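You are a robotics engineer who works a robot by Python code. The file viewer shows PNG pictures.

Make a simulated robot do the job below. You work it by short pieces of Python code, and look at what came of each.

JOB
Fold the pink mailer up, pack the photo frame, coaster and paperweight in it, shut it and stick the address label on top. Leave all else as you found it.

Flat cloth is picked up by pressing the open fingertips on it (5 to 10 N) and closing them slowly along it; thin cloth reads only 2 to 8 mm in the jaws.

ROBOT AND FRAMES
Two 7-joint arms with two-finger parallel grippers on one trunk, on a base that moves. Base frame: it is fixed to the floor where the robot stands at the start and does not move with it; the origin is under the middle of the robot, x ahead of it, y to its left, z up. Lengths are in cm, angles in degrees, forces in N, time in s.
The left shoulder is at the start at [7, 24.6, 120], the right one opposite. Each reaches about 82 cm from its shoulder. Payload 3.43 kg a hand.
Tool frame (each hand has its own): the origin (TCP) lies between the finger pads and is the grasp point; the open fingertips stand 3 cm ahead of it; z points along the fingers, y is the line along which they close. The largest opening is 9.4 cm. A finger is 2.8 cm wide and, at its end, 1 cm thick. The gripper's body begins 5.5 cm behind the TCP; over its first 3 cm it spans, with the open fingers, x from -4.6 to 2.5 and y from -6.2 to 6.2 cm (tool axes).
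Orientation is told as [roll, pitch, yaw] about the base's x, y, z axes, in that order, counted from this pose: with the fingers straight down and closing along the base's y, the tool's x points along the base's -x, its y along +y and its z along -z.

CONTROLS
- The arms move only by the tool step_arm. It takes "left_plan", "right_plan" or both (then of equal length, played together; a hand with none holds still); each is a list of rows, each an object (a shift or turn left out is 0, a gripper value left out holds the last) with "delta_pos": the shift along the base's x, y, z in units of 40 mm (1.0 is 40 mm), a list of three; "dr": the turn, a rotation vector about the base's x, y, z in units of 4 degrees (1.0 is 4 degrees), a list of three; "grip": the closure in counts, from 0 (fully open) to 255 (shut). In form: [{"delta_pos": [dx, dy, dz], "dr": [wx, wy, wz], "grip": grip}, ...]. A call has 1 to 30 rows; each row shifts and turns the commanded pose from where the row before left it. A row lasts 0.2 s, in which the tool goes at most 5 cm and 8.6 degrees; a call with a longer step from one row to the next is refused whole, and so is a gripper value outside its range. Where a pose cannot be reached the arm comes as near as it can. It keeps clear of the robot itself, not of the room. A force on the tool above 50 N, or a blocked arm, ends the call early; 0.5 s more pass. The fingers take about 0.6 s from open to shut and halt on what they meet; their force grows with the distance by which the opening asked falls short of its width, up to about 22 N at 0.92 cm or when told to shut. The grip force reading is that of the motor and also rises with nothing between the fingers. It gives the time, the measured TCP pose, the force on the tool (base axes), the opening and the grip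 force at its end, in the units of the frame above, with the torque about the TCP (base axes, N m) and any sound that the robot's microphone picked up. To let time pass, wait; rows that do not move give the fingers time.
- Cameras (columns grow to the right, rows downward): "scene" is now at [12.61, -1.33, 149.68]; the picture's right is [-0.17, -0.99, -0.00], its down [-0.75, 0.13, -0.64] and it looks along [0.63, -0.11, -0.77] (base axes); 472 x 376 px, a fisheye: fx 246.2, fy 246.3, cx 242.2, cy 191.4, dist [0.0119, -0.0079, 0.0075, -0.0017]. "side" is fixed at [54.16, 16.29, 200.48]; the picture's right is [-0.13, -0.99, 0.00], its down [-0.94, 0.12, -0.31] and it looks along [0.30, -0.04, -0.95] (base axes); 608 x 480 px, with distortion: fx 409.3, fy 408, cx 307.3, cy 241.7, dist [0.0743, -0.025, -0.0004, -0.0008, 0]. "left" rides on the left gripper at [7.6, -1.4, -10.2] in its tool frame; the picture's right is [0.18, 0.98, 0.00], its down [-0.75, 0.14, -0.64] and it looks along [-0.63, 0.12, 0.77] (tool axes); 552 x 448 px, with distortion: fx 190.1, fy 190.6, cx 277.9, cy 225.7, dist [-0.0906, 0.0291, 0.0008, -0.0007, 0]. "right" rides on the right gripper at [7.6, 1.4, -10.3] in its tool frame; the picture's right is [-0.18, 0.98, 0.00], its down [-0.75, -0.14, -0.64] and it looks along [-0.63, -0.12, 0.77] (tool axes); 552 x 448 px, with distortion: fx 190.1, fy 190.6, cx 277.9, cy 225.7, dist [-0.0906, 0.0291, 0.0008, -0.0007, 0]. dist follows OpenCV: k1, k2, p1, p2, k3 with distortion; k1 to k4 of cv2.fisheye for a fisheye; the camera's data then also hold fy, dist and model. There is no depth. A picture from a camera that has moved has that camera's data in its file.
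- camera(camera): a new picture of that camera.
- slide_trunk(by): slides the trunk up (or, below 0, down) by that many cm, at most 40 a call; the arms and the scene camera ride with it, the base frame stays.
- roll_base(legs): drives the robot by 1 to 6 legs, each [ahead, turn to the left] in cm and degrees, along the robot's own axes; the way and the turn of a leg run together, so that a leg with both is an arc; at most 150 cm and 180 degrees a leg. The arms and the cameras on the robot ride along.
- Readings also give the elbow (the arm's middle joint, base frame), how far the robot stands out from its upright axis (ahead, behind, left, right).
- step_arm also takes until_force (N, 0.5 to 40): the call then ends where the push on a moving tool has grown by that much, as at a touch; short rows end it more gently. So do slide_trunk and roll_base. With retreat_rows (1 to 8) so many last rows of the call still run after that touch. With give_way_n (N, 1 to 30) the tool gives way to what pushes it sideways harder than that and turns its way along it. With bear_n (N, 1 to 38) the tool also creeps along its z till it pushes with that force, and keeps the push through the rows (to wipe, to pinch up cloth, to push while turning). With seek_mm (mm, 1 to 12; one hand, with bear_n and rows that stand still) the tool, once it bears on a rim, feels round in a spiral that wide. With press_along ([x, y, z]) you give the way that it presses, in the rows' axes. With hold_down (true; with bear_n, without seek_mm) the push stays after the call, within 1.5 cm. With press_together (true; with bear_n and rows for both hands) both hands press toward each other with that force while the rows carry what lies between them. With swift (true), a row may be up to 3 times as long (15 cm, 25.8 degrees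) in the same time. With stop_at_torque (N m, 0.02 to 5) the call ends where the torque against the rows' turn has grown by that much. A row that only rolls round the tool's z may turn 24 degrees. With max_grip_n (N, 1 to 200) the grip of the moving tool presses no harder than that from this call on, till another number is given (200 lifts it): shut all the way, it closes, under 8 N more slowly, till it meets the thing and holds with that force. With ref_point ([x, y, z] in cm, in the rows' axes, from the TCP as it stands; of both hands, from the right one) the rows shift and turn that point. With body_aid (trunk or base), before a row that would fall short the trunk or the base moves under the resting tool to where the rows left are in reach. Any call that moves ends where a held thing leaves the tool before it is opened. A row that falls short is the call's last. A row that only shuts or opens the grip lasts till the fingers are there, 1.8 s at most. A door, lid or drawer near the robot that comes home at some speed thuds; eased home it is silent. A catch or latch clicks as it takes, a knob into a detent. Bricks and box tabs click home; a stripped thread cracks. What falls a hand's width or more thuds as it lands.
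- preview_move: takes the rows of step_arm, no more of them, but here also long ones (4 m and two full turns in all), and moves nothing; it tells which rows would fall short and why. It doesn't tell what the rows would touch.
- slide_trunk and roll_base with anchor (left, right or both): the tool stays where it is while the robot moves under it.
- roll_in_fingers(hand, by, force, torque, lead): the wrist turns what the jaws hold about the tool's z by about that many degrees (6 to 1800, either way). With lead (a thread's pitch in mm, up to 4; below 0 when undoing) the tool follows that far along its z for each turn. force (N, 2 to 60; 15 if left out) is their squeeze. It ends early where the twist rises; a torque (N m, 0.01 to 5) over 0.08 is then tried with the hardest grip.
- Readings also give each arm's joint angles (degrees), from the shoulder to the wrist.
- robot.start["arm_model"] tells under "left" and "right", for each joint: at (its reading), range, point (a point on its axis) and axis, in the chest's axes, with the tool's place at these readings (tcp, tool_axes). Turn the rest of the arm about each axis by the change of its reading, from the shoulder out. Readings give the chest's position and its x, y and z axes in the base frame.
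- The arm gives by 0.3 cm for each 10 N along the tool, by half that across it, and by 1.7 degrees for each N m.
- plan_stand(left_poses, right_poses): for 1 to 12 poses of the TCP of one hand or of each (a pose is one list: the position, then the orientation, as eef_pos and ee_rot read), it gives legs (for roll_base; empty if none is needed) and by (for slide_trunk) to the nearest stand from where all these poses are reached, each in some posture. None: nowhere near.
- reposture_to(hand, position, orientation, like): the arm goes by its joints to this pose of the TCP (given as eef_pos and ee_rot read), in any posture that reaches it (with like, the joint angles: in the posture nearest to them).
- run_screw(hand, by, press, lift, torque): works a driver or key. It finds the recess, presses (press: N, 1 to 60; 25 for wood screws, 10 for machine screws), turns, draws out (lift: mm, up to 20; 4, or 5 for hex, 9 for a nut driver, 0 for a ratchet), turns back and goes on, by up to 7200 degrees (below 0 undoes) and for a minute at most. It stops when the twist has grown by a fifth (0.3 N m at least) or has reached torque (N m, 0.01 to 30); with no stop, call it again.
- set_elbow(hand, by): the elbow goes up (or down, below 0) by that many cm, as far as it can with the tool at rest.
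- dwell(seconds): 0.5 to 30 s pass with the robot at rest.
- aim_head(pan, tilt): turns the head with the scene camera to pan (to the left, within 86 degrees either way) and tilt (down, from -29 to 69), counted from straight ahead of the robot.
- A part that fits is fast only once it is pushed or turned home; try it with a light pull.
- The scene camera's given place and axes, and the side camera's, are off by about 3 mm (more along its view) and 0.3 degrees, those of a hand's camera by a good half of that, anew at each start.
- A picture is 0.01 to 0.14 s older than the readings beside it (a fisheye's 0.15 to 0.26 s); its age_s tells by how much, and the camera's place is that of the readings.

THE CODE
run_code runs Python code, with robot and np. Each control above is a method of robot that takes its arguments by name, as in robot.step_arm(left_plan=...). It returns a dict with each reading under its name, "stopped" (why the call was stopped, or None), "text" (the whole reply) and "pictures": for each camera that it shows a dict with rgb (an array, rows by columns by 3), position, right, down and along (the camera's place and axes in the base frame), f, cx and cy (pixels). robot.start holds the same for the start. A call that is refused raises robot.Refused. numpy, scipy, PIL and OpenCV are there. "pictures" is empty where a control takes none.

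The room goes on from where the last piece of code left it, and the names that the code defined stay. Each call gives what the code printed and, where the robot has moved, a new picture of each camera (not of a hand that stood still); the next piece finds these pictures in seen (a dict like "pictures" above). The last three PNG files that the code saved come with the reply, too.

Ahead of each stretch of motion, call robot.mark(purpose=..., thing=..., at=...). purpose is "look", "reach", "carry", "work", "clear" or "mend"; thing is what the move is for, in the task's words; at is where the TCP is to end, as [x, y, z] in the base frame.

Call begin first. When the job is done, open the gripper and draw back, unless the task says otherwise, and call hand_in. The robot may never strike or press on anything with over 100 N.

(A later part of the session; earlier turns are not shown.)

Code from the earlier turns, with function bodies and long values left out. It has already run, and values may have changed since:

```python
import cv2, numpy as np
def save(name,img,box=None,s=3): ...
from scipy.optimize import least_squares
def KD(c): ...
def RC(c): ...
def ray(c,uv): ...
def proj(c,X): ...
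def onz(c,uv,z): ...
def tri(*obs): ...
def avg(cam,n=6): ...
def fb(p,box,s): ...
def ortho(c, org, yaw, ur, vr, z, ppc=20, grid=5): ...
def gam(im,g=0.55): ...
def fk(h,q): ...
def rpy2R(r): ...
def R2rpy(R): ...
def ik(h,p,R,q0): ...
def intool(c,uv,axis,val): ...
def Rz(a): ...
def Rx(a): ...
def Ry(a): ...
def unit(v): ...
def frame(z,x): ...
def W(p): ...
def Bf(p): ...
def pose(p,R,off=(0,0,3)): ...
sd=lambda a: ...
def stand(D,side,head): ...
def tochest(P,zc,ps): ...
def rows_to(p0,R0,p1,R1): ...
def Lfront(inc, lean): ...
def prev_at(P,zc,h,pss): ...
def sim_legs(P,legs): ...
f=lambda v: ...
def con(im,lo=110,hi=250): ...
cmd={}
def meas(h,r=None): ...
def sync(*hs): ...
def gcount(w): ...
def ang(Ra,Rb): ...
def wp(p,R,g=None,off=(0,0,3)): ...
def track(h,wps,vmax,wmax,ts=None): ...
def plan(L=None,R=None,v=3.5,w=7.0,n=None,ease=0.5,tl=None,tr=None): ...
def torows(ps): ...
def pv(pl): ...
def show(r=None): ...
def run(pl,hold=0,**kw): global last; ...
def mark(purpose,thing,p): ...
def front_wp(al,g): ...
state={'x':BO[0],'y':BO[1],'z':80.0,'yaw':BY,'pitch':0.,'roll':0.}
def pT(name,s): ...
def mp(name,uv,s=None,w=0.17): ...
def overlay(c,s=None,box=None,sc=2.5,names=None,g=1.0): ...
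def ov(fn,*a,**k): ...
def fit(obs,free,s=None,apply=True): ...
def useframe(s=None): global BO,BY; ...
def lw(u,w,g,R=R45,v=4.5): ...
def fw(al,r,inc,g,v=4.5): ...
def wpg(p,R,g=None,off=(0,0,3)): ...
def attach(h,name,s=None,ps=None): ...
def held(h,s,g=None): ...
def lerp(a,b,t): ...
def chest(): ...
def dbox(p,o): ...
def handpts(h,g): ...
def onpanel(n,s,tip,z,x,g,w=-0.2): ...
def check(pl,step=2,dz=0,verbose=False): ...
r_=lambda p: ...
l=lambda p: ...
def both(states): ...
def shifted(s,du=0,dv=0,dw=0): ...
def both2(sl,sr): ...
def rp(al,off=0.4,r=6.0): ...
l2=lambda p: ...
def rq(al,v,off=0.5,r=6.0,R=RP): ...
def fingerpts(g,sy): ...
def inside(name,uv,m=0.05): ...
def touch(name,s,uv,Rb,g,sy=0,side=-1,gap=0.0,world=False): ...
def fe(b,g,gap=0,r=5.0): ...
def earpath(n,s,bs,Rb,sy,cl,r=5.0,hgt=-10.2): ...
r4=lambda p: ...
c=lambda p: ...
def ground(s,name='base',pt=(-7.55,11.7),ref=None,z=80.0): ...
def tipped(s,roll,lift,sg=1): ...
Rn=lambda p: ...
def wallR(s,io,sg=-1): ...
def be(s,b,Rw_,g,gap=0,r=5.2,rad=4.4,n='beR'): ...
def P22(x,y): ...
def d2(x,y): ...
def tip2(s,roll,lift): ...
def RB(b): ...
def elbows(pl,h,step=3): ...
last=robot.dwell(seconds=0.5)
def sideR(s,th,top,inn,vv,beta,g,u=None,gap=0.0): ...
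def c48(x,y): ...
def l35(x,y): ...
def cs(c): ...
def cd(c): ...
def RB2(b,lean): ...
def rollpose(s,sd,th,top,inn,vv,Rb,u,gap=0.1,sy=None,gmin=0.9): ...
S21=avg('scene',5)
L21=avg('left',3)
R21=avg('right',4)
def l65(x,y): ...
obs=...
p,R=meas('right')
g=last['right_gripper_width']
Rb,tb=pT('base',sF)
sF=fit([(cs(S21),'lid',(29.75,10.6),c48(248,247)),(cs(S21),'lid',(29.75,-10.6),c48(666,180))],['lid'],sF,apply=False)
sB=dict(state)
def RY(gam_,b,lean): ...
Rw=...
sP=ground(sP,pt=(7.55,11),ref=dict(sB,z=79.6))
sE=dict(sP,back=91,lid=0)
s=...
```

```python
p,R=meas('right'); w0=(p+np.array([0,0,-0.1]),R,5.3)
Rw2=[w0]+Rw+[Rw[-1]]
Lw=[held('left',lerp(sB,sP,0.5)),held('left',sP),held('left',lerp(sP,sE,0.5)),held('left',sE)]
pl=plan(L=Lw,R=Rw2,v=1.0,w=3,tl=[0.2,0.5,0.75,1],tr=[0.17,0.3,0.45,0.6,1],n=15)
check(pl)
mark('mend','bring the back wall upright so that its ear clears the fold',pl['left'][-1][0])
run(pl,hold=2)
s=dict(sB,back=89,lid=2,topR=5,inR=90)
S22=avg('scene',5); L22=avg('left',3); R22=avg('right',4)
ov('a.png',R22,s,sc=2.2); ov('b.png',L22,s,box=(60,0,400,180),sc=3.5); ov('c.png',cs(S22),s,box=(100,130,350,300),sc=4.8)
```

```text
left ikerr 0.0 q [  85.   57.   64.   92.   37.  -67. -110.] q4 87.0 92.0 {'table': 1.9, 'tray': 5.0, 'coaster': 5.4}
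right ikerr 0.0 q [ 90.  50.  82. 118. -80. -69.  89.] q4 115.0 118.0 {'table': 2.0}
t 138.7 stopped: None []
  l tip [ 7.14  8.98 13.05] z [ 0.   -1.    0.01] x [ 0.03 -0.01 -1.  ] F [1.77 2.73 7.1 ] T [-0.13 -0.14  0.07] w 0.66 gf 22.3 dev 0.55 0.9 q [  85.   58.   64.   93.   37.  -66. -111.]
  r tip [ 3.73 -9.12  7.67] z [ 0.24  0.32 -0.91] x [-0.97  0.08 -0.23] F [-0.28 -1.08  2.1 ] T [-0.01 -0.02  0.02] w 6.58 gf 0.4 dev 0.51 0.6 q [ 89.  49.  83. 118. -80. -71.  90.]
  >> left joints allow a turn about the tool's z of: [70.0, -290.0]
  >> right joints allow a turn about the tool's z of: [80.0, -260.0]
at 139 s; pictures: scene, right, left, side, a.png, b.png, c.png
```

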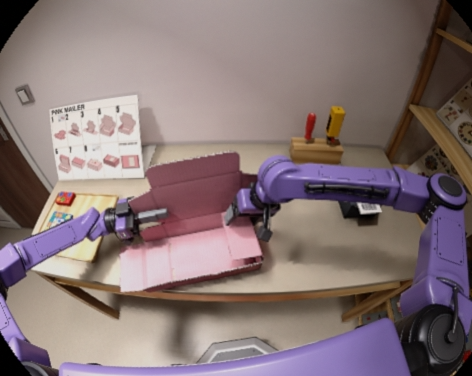

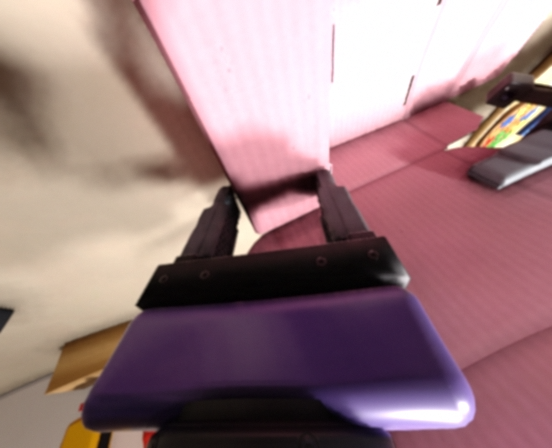

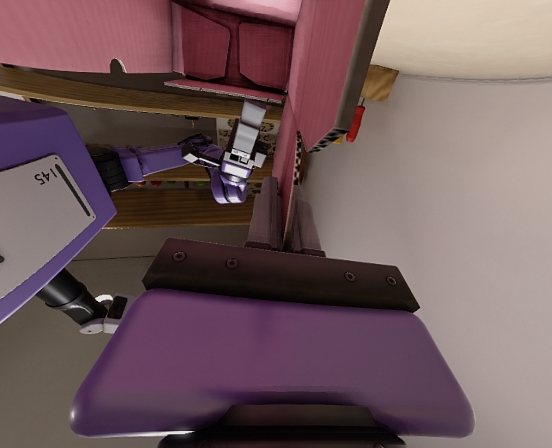

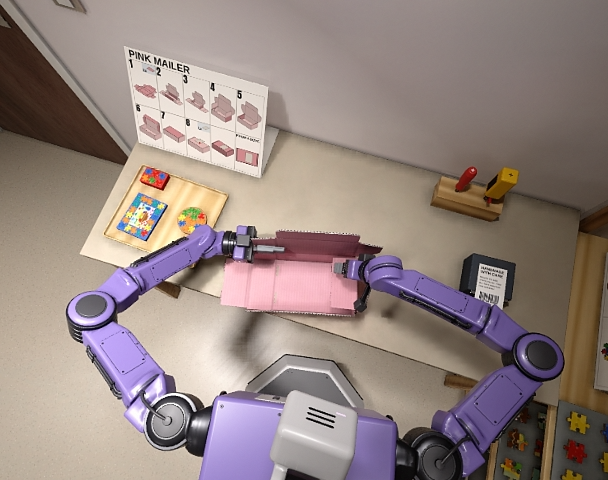

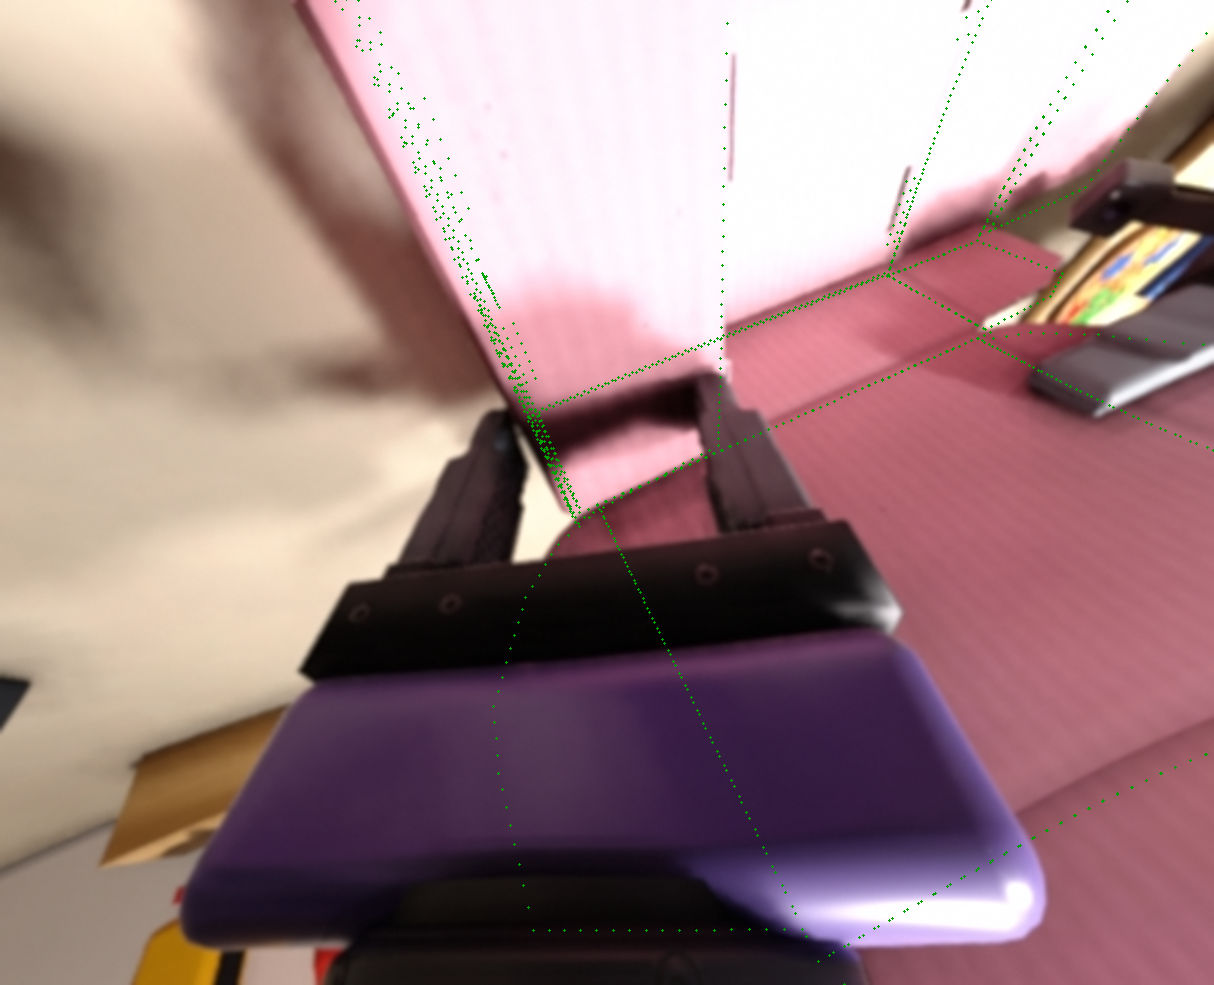

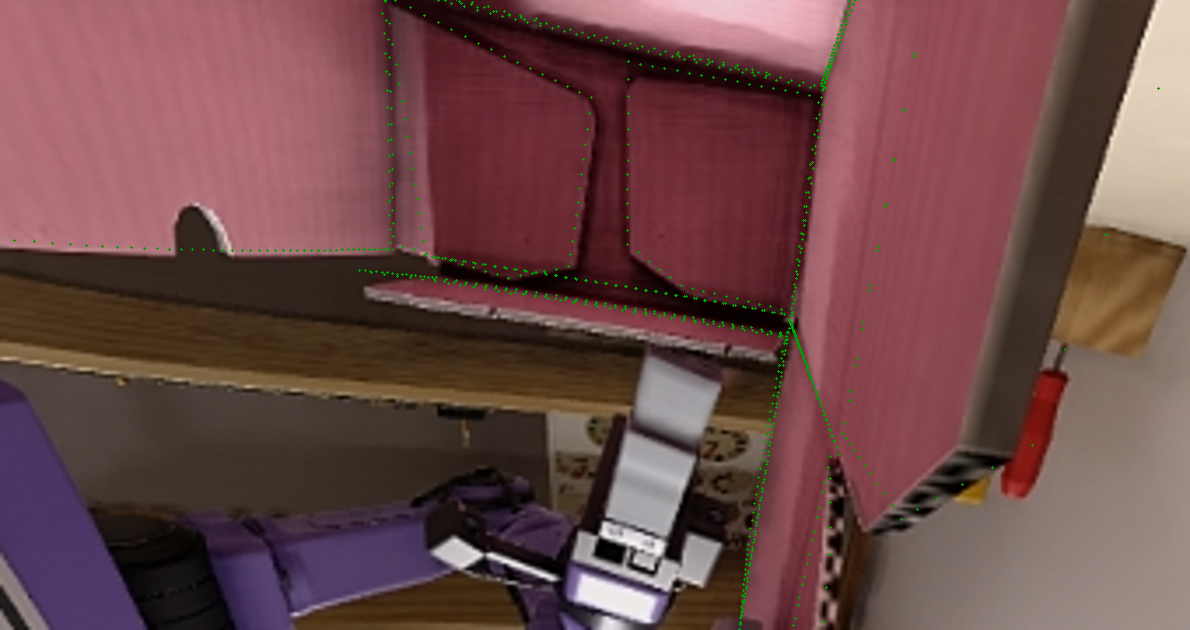

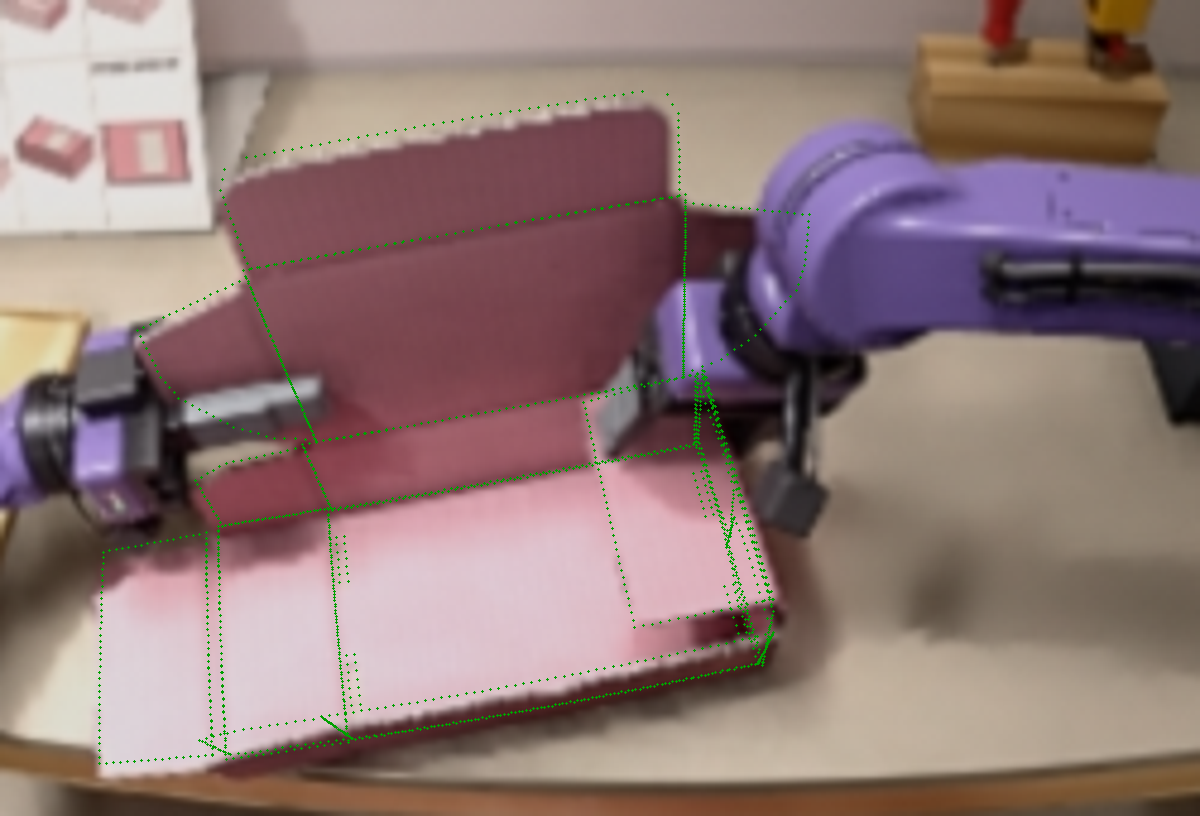

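```python
obs=[(L22,'feR',(-7.85,-18.5),l35(594,105)),(L22,'feR',(-13.1,-18.5),l35(575,268)),(L22,'front',(-14.75,-11.45),l35(395,250)),(L22,'beR',(7.85,-18.5),l35(630,75)),(L22,'beR',(13.1,-18.5),l35(629,252)),(L22,'inR',(-7.05,-26.7),l35(364,290)),(L22,'inR',(7.05,-26.7),l35(779,355)),(L22,'front',(-14.75,0),l35(203,255)),(L22,'beL',(13.1,18.5),l35(962,447)),(L22,'beL',(14.25,16.2),l35(868,530)),(L22,'base',(7.55,-11.6),l35(820,92)),(L22,'inR',(-7.3,-19.65),l35(437,280)),
(R22,'base',(2.4,10.9),P22(909,167)),(R22,'base',(5.5,10.9),P22(891,232)),(R22,'base',(-2.4,10.9),P22(966,10)),(R22,'inR',(-5.5,-27),P22(735,54)),(R22,'inR',(-2.4,-27),P22(731,180)),(R22,'inR',(7.3,-19.65),P22(568,514)),
(cs(S22),'inL',(-7.05,26.7),c48(98,776)),(cs(S22),'base',(-7.55,-11.7),c48(765,664)),(cs(S22),'base',(7.55,11.6),c48(330,512))]
sF=fit(obs,['x','y','z','yaw','front','feR','beR','back','outR','topR','inR'],s,apply=False)
state.update(sF); state.update(z=80.15); useframe(); sB=dict(state); show()
def corner(s,top,inn,vv,Rb,front=None,pen=0.0,off=0.0,th=None):
    """leading tip on the inner wall, trailing pad on the front right corner"""
    s=dict(s,topR=top,inR=inn); 
    if front is not None: s['front']=front
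    if th is not None: s['outR']=th
    C=np.r_[mp('front',[(-7.55-h,-11.55) for h in np.linspace(1,7.2,32)],s,0),mp('outR',[(-7.65,-11.7-h) for h in np.linspace(1,7.15,32)],s,0)]
    def f(x):
        u,g=x; w=touch('inR',s,(u,-vv),Rb,g,1); Q=(C-w[0])@w[1]; m=Q[:,2]<3.0
        if not m.any(): m=Q[:,2]<Q[:,2].min()+0.1
        Qm=Q[m]; d=Qm[:,1]+g/2-0.15; wt=np.exp(-(d-d.min())/0.15)
        return np.array([d.min()+pen,(Qm[:,0]*wt).sum()/wt.sum()-off]),w,Qm[d.argmin()]
    r=least_squares(lambda x:f(x)[0],[-3,6.0],diff_step=1e-2); e,w,q=f(r.x); print('u %.1f g %.1f'%tuple(r.x),'err',e.round(2),'corner in tool',q.round(1),'tip',Bf(w[0]+3*w[1][:,2])); return w
for a in [(5,88,24.6,RY(45,20,6),80),(5,88,24.6,RY(50,20,5),89),(30,80,24.6,RY(50,10,5),89),(50,82,24.6,RY(50,3,5),89),(62,90,24.7,RY(48,0,5),89),(70,100,25,RY(45,0,5),89)]: corner(sB,*a,th=89)
```

```text
{'x': np.float64(78.48), 'y': np.float64(10.31), 'z': np.float64(80.21), 'yaw': np.float64(-10.8), 'front': np.float64(79.72), 'feR': np.float64(83.59), 'beR': np.float64(88.71), 'back': np.float64(86.33), 'outR': np.float64(81.94), 'topR': np.float64(56.38), 'inR': np.float64(39.11)} res [ 1.   0.4  0.5  0.8  1.4  0.8  1.9  1.3  0.6  1.6  0.7  3.3  2.2  1.3  3.5  7.2 12.8  2.2  0.8  0.7  1. ]
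t 138.7 stopped: None []
  l tip [ 7.58  8.83 13.05] z [-0.02 -1.    0.01] x [ 0.03 -0.01 -1.  ] F [1.83 2.69 7.1 ] T [-0.14 -0.14  0.07] w 0.66 gf 22.3 dev 0.55 0.9 q [  85.   58.   64.   93.   37.  -66. -111.]
  r tip [ 3.76 -9.19  7.67] z [ 0.25  0.32 -0.91] x [-0.97  0.1  -0.23] F [-0.3  -1.08  2.1 ] T [-0.01 -0.02  0.02] w 6.58 gf 0.4 dev 0.51 0.6 q [ 89.  49.  83. 118. -80. -71.  90.]
  >> left joints allow a turn about the tool's z of: [70.0, -290.0]
  >> right joints allow a turn about the tool's z of: [80.0, -260.0]
u -4.4 g 6.8 err [-0.  0.] corner in tool [ 0.  -3.3  3. ] tip [-6.48 -9.38  7.21]
u -2.1 g 8.0 err [-0.  0.] corner in tool [-0.1 -3.9  2.8] tip [-4.85 -9.48  6.98]
u -0.2 g 9.3 err [-0.  0.] corner in tool [-0.  -4.5  3. ] tip [-4.25 -9.    5.95]
u -0.1 g 8.9 err [-0.  0.] corner in tool [ 0.  -4.3  2.9] tip [-4.33 -9.14  4.56]
u -1.6 g 7.0 err [-0.  0.] corner in tool [-0.3 -3.4 -1. ] tip [-5.1  -9.73  3.37]
u -3.4 g 4.7 err [-0.  0.] corner in tool [-0.3 -2.2 -2. ] tip [ -5.98 -10.45   2.35]
at 139 s; pictures: none, as the robot has not moved
```

```python
sF=fit(obs,['x','y','z','yaw','front','feR','beR','back','topR','inR'],dict(s,outR=87.5),apply=False)
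state.update(sF); state.update(z=80.15); useframe(); sB=dict(state)
def corner2(s,top,inn,vv,Rb,u,front,pen=0.0,th=89):
    s=dict(s,topR=top,inR=inn,front=front,outR=th)
    C=np.r_[mp('front',[(-7.55-h,-11.55) for h in np.linspace(1,7.2,32)],s,0),mp('outR',[(-7.65,-11.7-h) for h in np.linspace(1,7.15,32)],s,0)]
    g=6.0
    for i in range(6):
        w=touch('inR',s,(u,-vv),Rb,g,1); Q=(C-w[0])@w[1]; m=Q[:,2]<3.0; d=Q[:,1]+g/2-0.15; e=d[m].min()+pen; g=g-e
    a=np.where(m[:32],d[:32],9).argmin(); b=32+np.where(m[32:],d[32:],9).argmin()
    print('g %.1f'%g,'front corner x,gap,z',Q[a,0].round(1),d[a].round(2),Q[a,2].round(1),'| outer',Q[b,0].round(1),d[b].round(2),Q[b,2].round(1),'tip',Bf(w[0]+3*w[1][:,2])); return w
def trail(w):
    P=np.array([[x,-w[2]/2+0.15,3] for x in(1.4,-1.4)])@w[1].T+w[0]; return Bf(P).round(1).tolist()
T3=[rollpose(sB,'R',87,25,62,24.9,RY(10,24,11),1.3,gap=0.1),rollpose(sB,'R',86,25,62,24.5,RY(28,24,8),-0.8,gap=0.1),rollpose(sB,'R',86,25,62,24.2,RY(44,23,6),-2.6,gap=0.1)]
for w in T3: print(Bf(w[0]+3*w[1][:,2]),round(w[2],2),trail(w))
T4=[corner2(sB,25,62,24.2,RY(46,22,6),-2.9,80,-0.1,86),corner2(sB,28,62,24.2,RY(47,20,6),-2.3,88,0.25),corner2(sB,42,68,24.1,RY(47,10,5),-1.9,88,0.3),corner2(sB,55,76,24.2,RY(47,3,5),-2.0,88,0.3),corner2(sB,64,88,24.4,RY(47,0,5),-2.9,88,0.3)]
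for w in T4: print(trail(w))
pl=plan(R=T3+T4,v=1.0,w=3); check(pl); pv(pl)
```

```text
{'x': np.float64(78.47), 'y': np.float64(10.32), 'z': np.float64(80.2), 'yaw': np.float64(-10.87), 'front': np.float64(79.87), 'feR': np.float64(82.03), 'beR': np.float64(87.39), 'back': np.float64(86.44), 'topR': np.float64(-7.25), 'inR': np.float64(99.54)} res [ 1.   0.6  0.4  0.8  1.2  0.5  2.   1.4  0.4  1.6  0.6  1.2  2.2  1.3  3.4  7.7 12.6  4.8  0.7  0.5  1.1]
[ 1.6  -9.84  7.83] 6.59 [[-0.2, -12.3, 6.3], [2.4, -13.0, 6.8]]
[ -1.62 -10.45   7.74] 6.97 [[-4.2, -12.4, 6.2], [-1.9, -13.9, 6.6]]
[ -4.7  -10.79   7.5 ] 8.18 [[-8.2, -12.4, 5.8], [-6.3, -14.4, 6.1]]
g 7.8 front corner x,gap,z 1.9 0.1 3.0 | outer 0.7 0.45 3.0 tip [ -4.99 -10.61   7.64]
g 7.6 front corner x,gap,z 0.9 -0.15 2.9 | outer 0.5 -0.25 2.9 tip [-4.59 -9.79  7.28]
g 7.5 front corner x,gap,z -0.1 -0.2 2.9 | outer -0.4 -0.3 2.9 tip [-5.11 -8.96  6.18]
g 7.0 front corner x,gap,z -0.3 -0.19 2.9 | outer -0.6 -0.3 2.9 tip [-5.38 -8.94  4.89]
g 5.7 front corner x,gap,z -0.5 -0.23 -0.8 | outer -0.9 -0.3 -0.7 tip [-5.84 -9.47  3.61]
[[-8.4, -12.0, 6.1], [-6.6, -14.1, 6.4]]
[[-8.0, -11.1, 5.9], [-6.2, -13.2, 6.2]]
[[-8.6, -10.3, 5.4], [-6.8, -12.4, 5.7]]
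[[-8.8, -10.2, 4.6], [-6.9, -12.3, 4.8]]
[[-8.8, -10.3, 3.5], [-6.9, -12.3, 3.7]]
right ikerr 0.0 q [ 95.  36.  73. 122. -69. -95. 159.] q4 118.0 139.0 {'table': 3.5}
preview(23 rows): every row is in reach
at 139 s; pictures: scene, side
```

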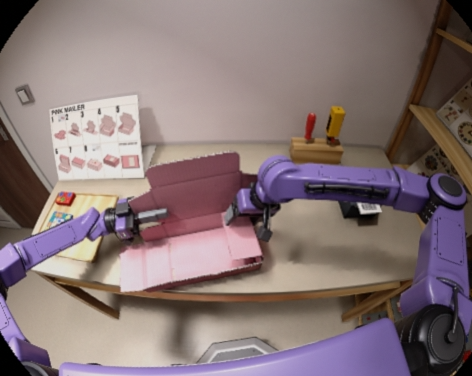

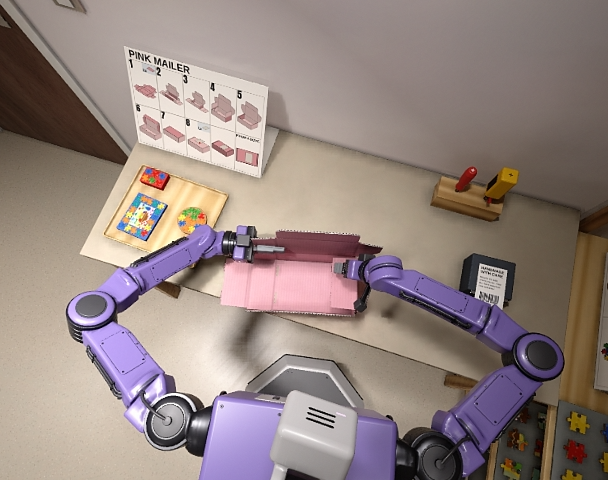

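```python
T3=[rollpose(sB,'R',87,0,91,24.9,RY(10,23,10),1.0,gap=0.1),rollpose(sB,'R',86,0,91,24.5,RY(28,23,4),-1.6,gap=0.1),rollpose(sB,'R',86,0,91,24.2,RY(42,22,0),-4.0,gap=0.1)]
for w in T3: print(Bf(w[0]+3*w[1][:,2]),round(w[2],2),trail(w))
T4=[corner2(sB,0,91,24.2,RY(46,21,0),-3.9,80,-0.05,86),corner2(sB,2,91,24.2,RY(47,20,0),-2.5,88,0.3)]
for w in T4: print(trail(w))
pl=plan(R=T3+T4,v=1.1,w=4,tr=[0.18,0.42,0.64,0.77,1],n=20); check(pl)
if pv(pl):
    mark('mend','push the front wall upright so that its ear clears the fold',pl['right'][-1][0])
    run(pl,hold=2)
    s=dict(sB,front=88,topR=2,inR=91,outR=89,feR=90,beR=90)
    S23=avg('scene',5); L23=avg('left',3); R23=avg('right',4)
    ov('a.png',R23,s,sc=2.2); ov('b.png',L23,s,box=(60,0,400,180),sc=3.5); ov('c.png',cs(S23),s,box=(100,130,350,300),sc=4.8)
```

```text
[ 1.23 -9.94  7.62] 6.27 [[-0.6, -12.3, 6.2], [2.1, -13.0, 6.7]]
[ -2.7  -10.45   7.46] 6.81 [[-5.3, -12.4, 6.1], [-2.9, -13.8, 6.3]]
[ -6.39 -10.65   7.19] 8.04 [[-9.8, -12.4, 5.7], [-7.8, -14.3, 5.7]]
g 6.7 front corner x,gap,z 0.8 0.05 2.8 | outer -0.4 0.36 2.9 tip [ -6.04 -10.07   7.51]
g 7.1 front corner x,gap,z 0.4 -0.2 2.8 | outer -0.0 -0.3 2.8 tip [-5.06 -9.46  7.1 ]
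[[-9.2, -11.1, 6.4], [-7.2, -13.1, 6.4]]
[[-8.4, -10.6, 5.9], [-6.5, -12.7, 5.9]]
right ikerr 0.0 q [ 93.  53.  78. 135. -86. -78. 151.] q4 118.0 139.0 {'table': 5.3}
preview(20 rows): every row is in reach
t 143.2 stopped: None []
  l tip [ 7.52  8.73 12.88] z [-0.02 -1.    0.01] x [ 0.02 -0.01 -1.  ] F [2.02 0.59 6.2 ] T [-0.11 -0.02  0.01] w 0.66 gf 22.1 dev 0.42 0.4 q [  86.   58.   64.   94.   36.  -66. -110.]
  r tip [-4.77 -9.31  7.21] z [ 0.25  0.23 -0.94] x [-0.68  0.73  0.  ] F [-0.49 -0.09  1.  ] T [0.01 0.01 0.05] w 7.07 gf 0.7 dev 0.36 0.3 q [ 95.  53.  77. 135. -85. -78. 150.]
  >> right joints allow a turn about the tool's z of: [20.0, -320.0]
at 143 s; pictures: scene, right, left, side, a.png, b.png, c.png
```

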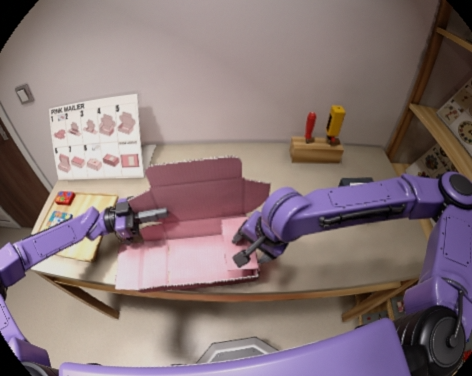

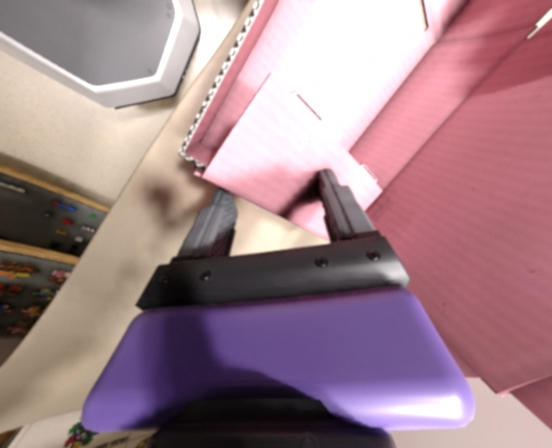

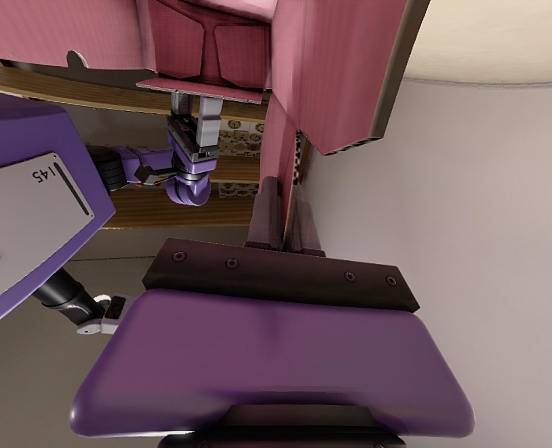

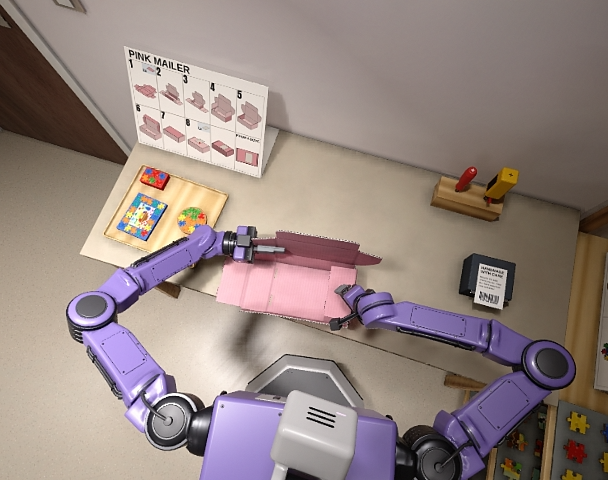

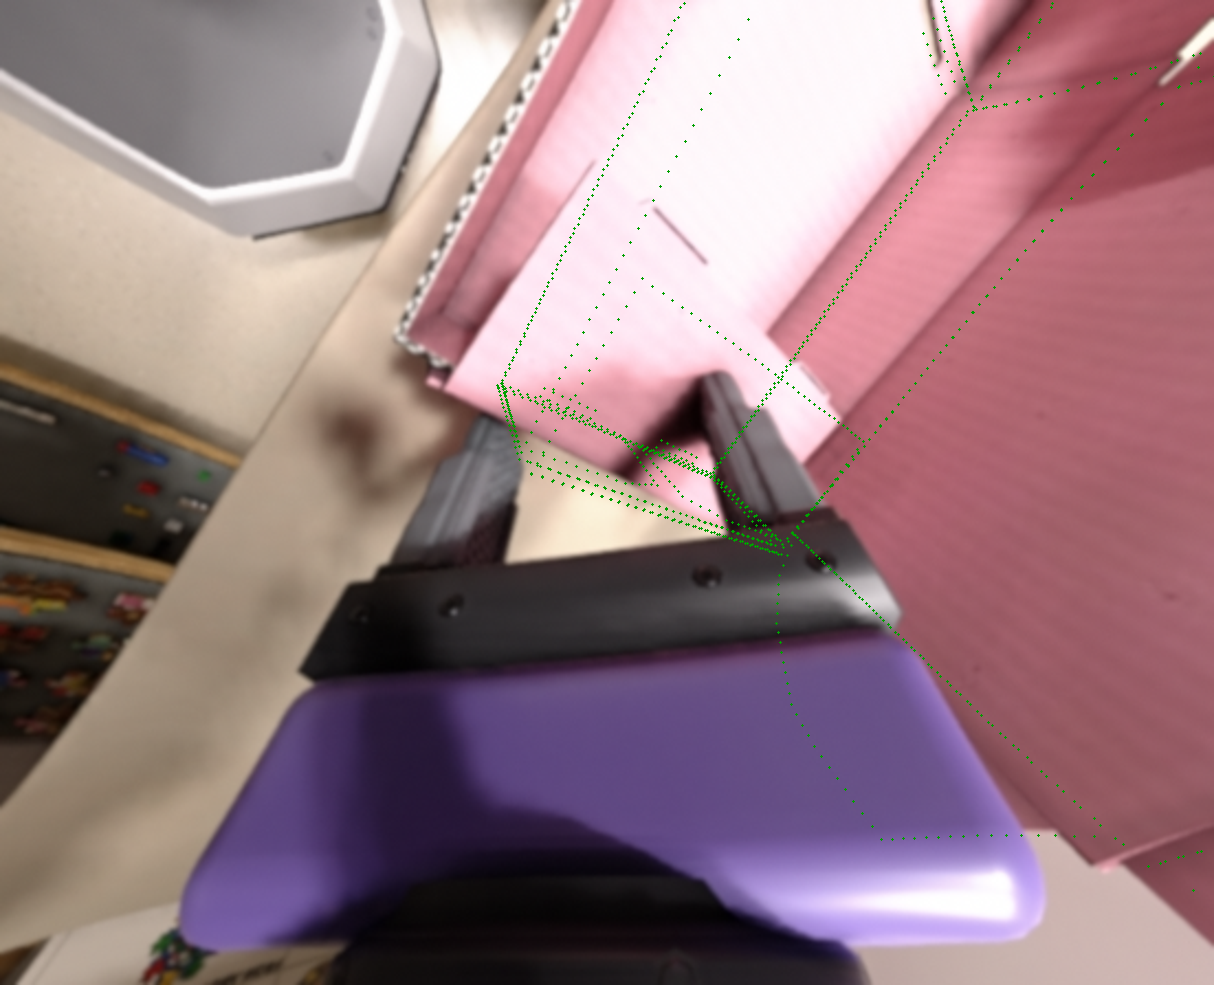

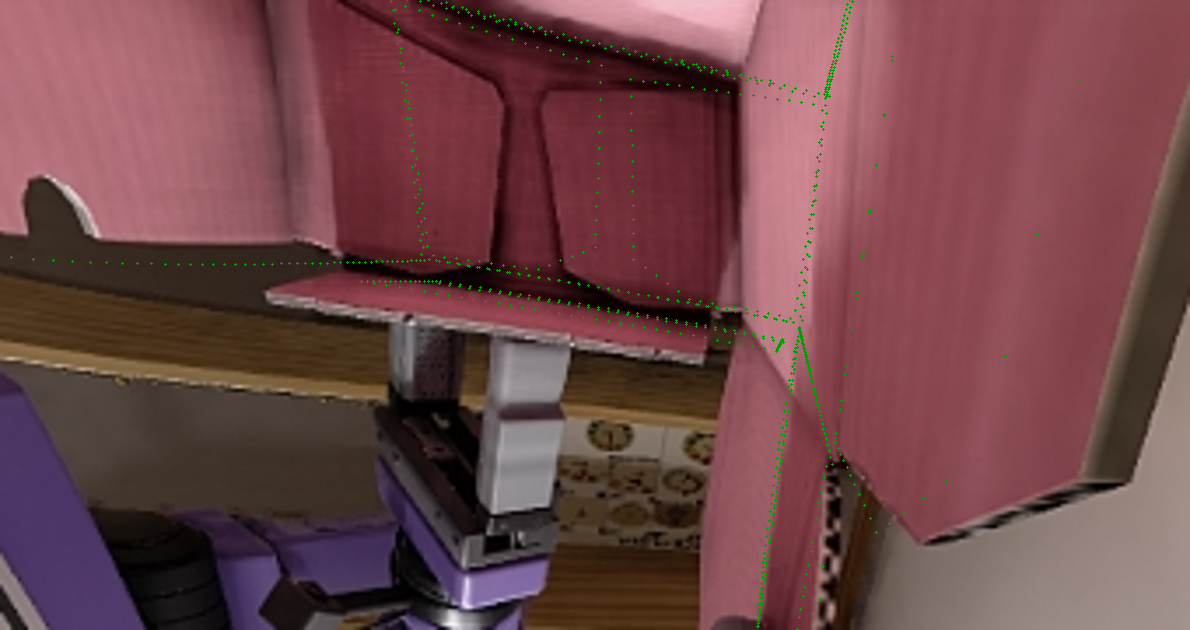

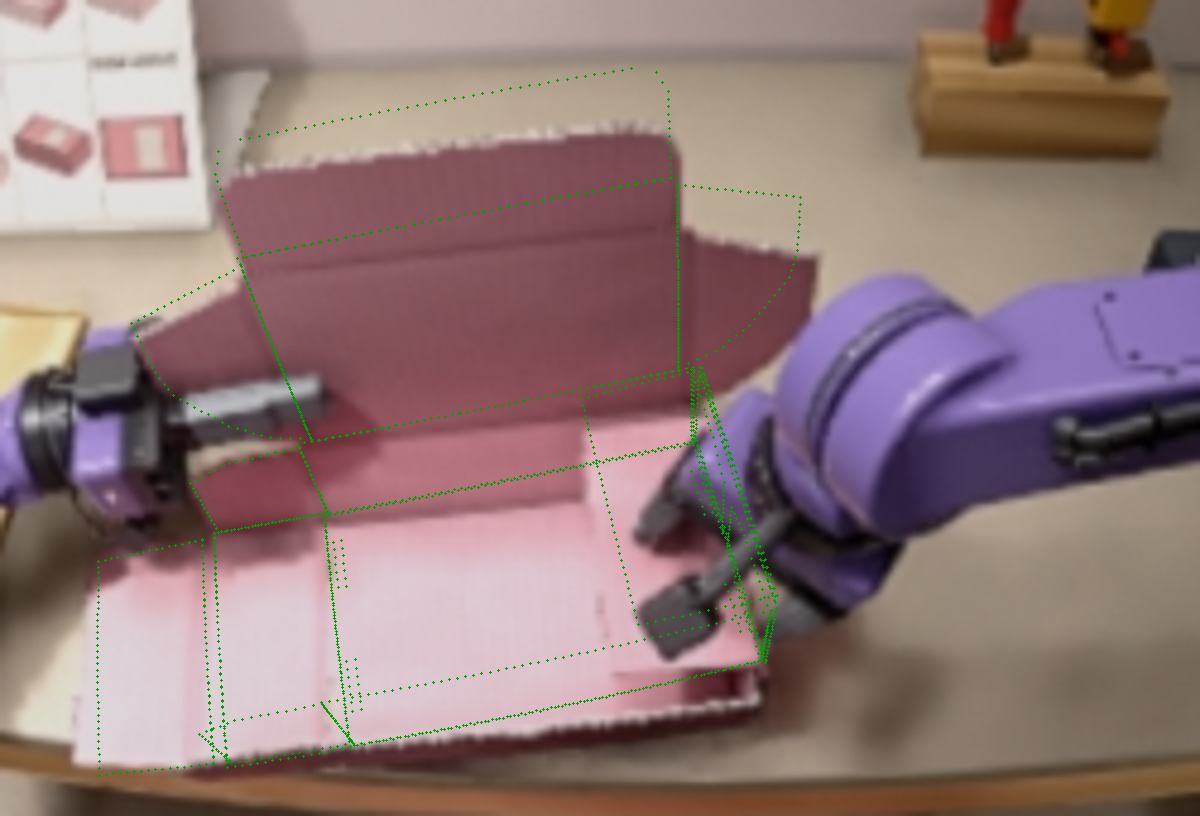

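```python
obs=[(L23,'feR',(-7.85,-18.5),l35(502,88)),(L23,'feR',(-13.1,-18.5),l35(490,262)),(L23,'front',(-14.75,-11.45),l35(292,238)),(L23,'beR',(7.85,-18.5),l35(540,93)),(L23,'beR',(13.1,-18.5),l35(566,268)),(L23,'inR',(-7.05,-26.7),l35(266,294)),(L23,'inR',(7.05,-26.7),l35(704,360)),(L23,'front',(-14.75,0),l35(60,236)),(L23,'beL',(13.1,18.5),l35(1083,480)),(L23,'beL',(14.25,16.2),l35(920,543)),(L23,'base',(7.55,-11.6),l35(738,80)),(L23,'inR',(-7.3,-19.65),l35(340,272)),
(R23,'base',(5.5,10.9),P22(939,63)),(R23,'inR',(-5.5,-27),P22(654,207)),(R23,'inR',(-2.4,-27),P22(707,263)),(R23,'inR',(-7.3,-19.65),P22(445,391)),(R23,'inR',(-7.05,-26.7),P22(596,160)),(R23,'inR',(7.05,-26.7),P22(843,423)),(R23,'front',(-14.75,-11.45),P22(398,337)),(R23,'outR',(-7.65,-18.85),P22(427,381)),(R23,'base',(-7.55,-11.45),P22(440,315)),(R23,'lid',(29.75,-10.6),P22(1097,864)),
(cs(S23),'inL',(-7.05,26.7),c48(74,762)),(cs(S23),'base',(-7.55,-11.7),c48(757,732)),(cs(S23),'base',(7.55,11.6),c48(325,524)),(cs(S23),'lid',(29.75,10.6),c48(247,272)),(cs(S23),'lid',(29.75,-10.6),c48(680,227))]
sF=fit(obs,['x','y','z','yaw','front','feR','beR','back','lid','outR','topR','inR'],dict(s,yaw=-18,x=77),apply=False)
ov('a.png',R23,sF,sc=2.2); ov('b.png',L23,sF,box=(60,0,400,180),sc=3.5); ov('c.png',cs(S23),sF,box=(100,130,350,300),sc=4.8)
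state.update(sF); state.update(z=80.15); useframe(); sB=dict(state); show()
p,R=meas('right'); print(trail((p,R,7.07)), Bf(np.array([[x,3.4,3] for x in(1.4,-1.4)])@R.T+p))
print('table edge u at v=-12,0,12,27:',[round(float(Bf(np.array([66,13,80])+t*np.array([np.sin(np.radians(24.6)),np.cos(np.radians(24.6)),0]))[0]),1) for t in(-12,0,12,27)])
```

```text
{'x': np.float64(76.53), 'y': np.float64(11.56), 'z': np.float64(80.26), 'yaw': np.float64(-17.82), 'front': np.float64(79.75), 'feR': np.float64(78.16), 'beR': np.float64(78.85), 'back': np.float64(80.03), 'lid': np.float64(-0.47), 'outR': np.float64(85.86), 'topR': np.float64(21.08), 'inR': np.float64(70.9)} res [2.3 2.6 2.6 0.8 0.8 3.2 3.1 2.1 1.8 3.  3.1 1.6 4.9 4.1 9.1 0.5 1.9 2.1 3.7 1.8 1.5 8.8 0.8 2.1 0.7 9.5 9.2]
t 143.2 stopped: None []
  l tip [ 8.63  8.98 12.88] z [ 0.1  -0.99  0.01] x [ 0.03 -0.01 -1.  ] F [1.94 0.83 6.2 ] T [-0.1  -0.03  0.01] w 0.66 gf 22.1 dev 0.42 0.4 q [  86.   58.   64.   94.   36.  -66. -110.]
  r tip [ -1.39 -10.4    7.21] z [ 0.22  0.26 -0.94] x [-0.77  0.64  0.  ] F [-0.48 -0.15  1.  ] T [0.01 0.01 0.05] w 7.07 gf 0.7 dev 0.36 0.3 q [ 95.  53.  77. 135. -85. -78. 150.]
  >> right joints allow a turn about the tool's z of: [20.0, -320.0]
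[[-4.5, -11.9, 6.1], [-2.4, -13.7, 6.1]] [[-0.41 -7.05  8.36]
 [ 1.74 -8.85  8.36]]
table edge u at v=-12,0,12,27: [-11.9, -10.5, -9.0, -7.3]
at 143 s; pictures: a.png, b.png, c.png
```

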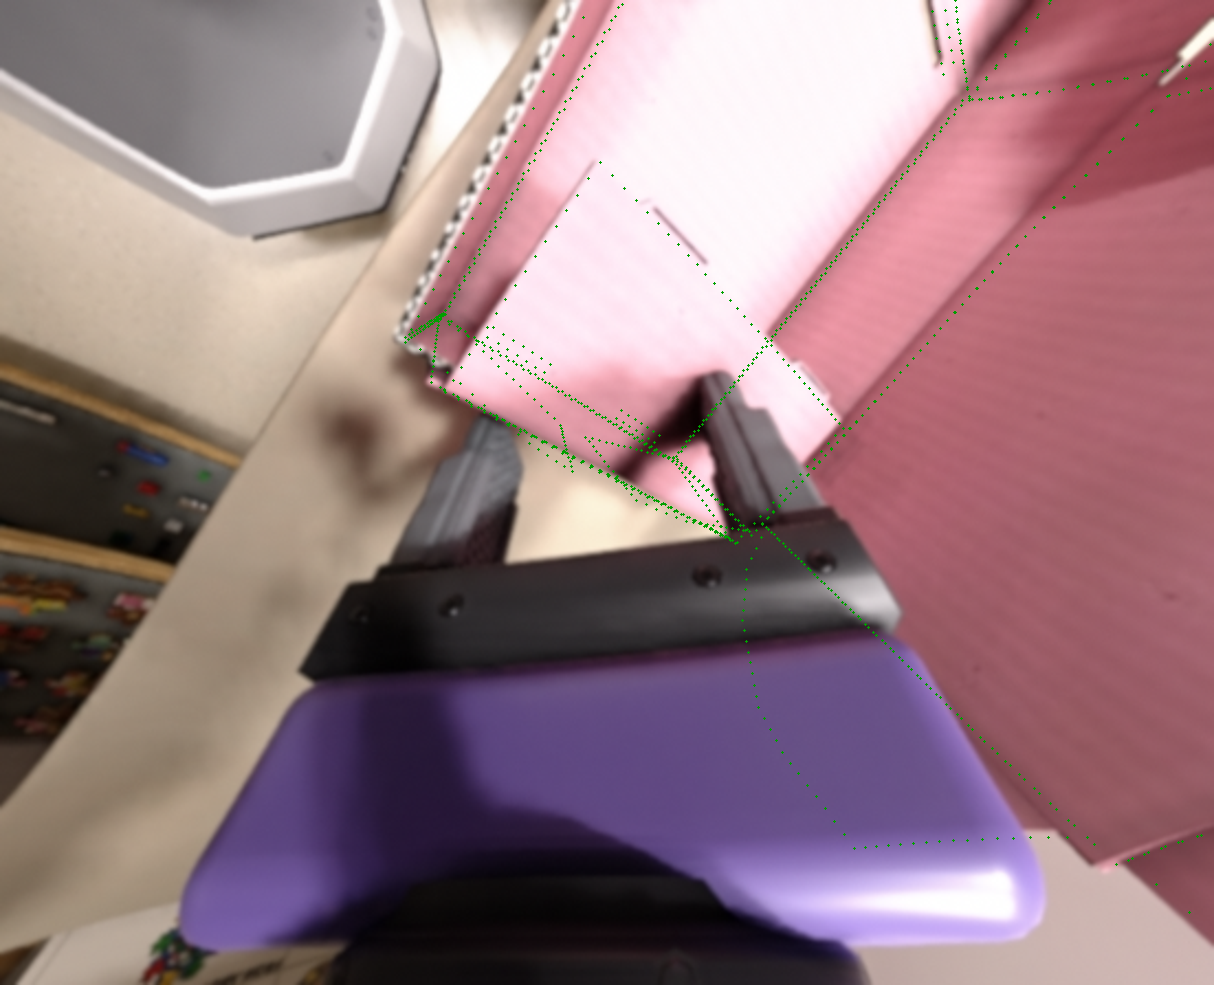

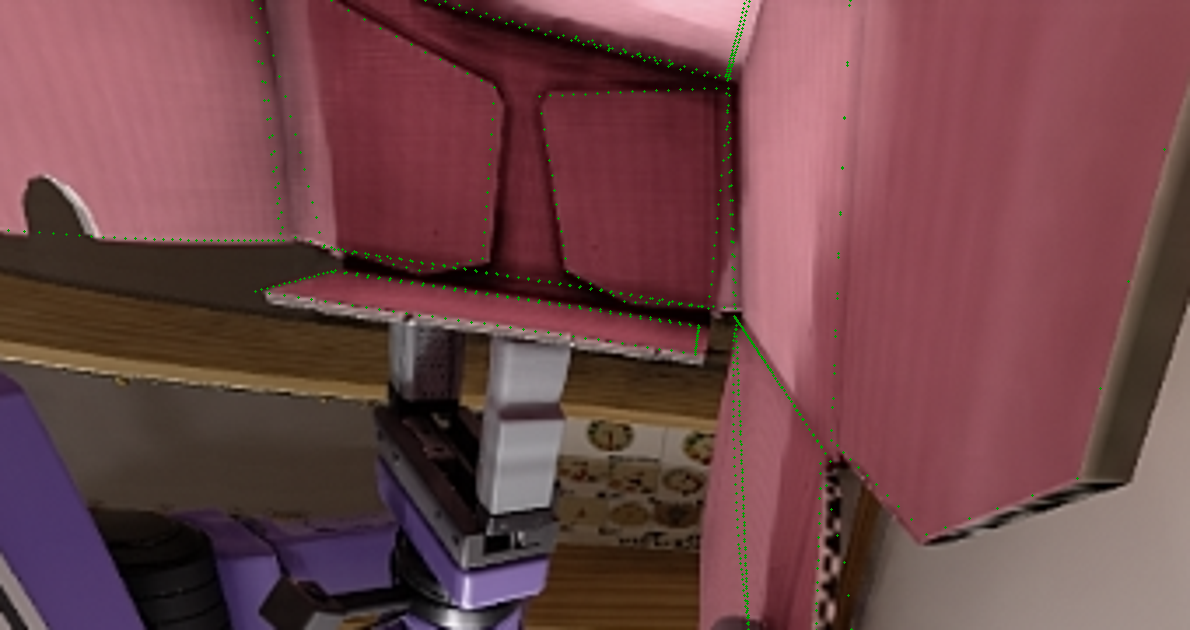

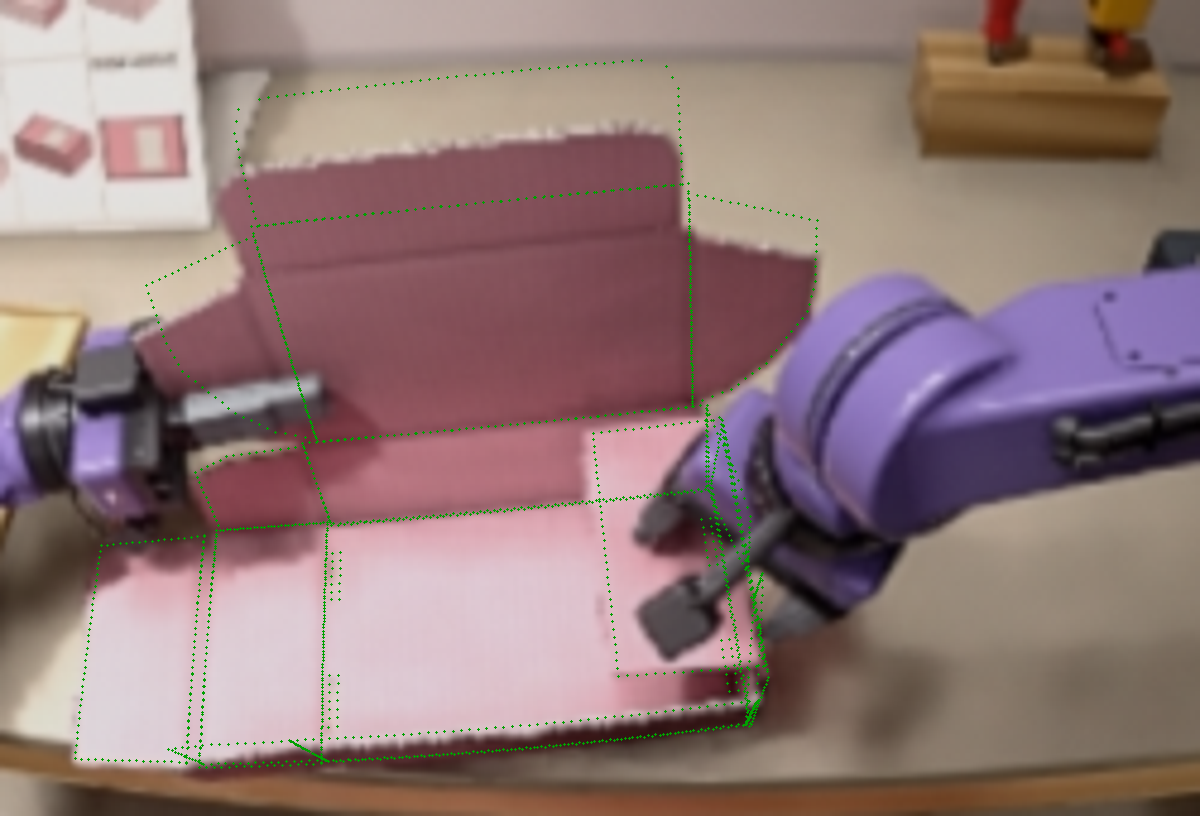

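```python
state.update(lid=10.5,topR=5,inR=86,outR=88,x=76.62,y=11.55,yaw=-17.7); useframe(); sB=dict(state)
def RYl(gam_,b,lean): return Rz(-gam_)@RB2(b,lean)
p,R=meas('right'); Rr,t=pT('inR',sB); print('lead tip in panel',((np.array([[1.4,3.4,3],[-1.4,3.4,3]])@R.T+p-t)@Rr))
for lean in (0,-8,-15):
    T3=[rollpose(sB,'R',88,5,85,23.7,RY(40,20,lean/3),0.6,gap=0.8),rollpose(sB,'R',88,5,84,23.7,RY(41,20,lean*2/3),-1.0,gap=0.8),rollpose(sB,'R',88,5,84,23.7,RY(42,20,lean),-2.6,gap=0.7)]
    for w in T3: print(Bf(w[0]+3*w[1][:,2]),round(w[2],2),trail(w))
    pl=plan(R=T3,v=1.1,w=4); check(pl); pv(pl)
```

```text
lead tip in panel [[ -0.51 -24.5    0.  ]
 [  1.63 -22.7   -0.03]]
[ -1.83 -10.95   7.2 ] 8.21 [[-5.3, -12.9, 5.8], [-3.1, -14.7, 5.8]]
[ -3.47 -10.99   7.26] 8.28 [[-7.0, -12.9, 5.9], [-4.9, -14.7, 5.9]]
[ -5.12 -10.95   7.27] 8.28 [[-8.7, -12.8, 5.9], [-6.6, -14.7, 5.9]]
right ikerr 0.1 q [ 96.  55.  76. 142. -87. -79. 158.] q4 135.0 142.0 {'table': 5.5}
preview(4 rows): every row is in reach
[ -2.06 -10.87   7.17] 8.39 [[-5.6, -12.9, 5.8], [-3.4, -14.7, 5.7]]
[ -3.93 -10.82   7.25] 8.64 [[-7.6, -12.9, 5.9], [-5.4, -14.7, 5.7]]
[ -5.79 -10.71   7.28] 8.81 [[-9.5, -12.8, 6.0], [-7.4, -14.6, 5.6]]
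right ikerr 0.0 q [ 93.  59.  78. 141. -82. -73. 147.] q4 135.0 141.0 {'table': 5.3}
preview(4 rows): every row is in reach
[ -2.26 -10.8    7.2 ] 8.53 [[-5.8, -12.9, 5.9], [-3.7, -14.6, 5.7]]
[ -4.28 -10.71   7.32] 8.88 [[-8.0, -12.9, 6.1], [-5.8, -14.6, 5.6]]
[ -6.2  -10.57   7.42] 9.05 [[-10.0, -12.8, 6.3], [-7.9, -14.4, 5.6]]
right ikerr 0.0 q [ 91.  62.  79. 138. -75. -69. 137.] q4 135.0 138.0 {'table': 5.2}
preview(5 rows): every row is in reach
at 143 s; pictures: scene, side
```

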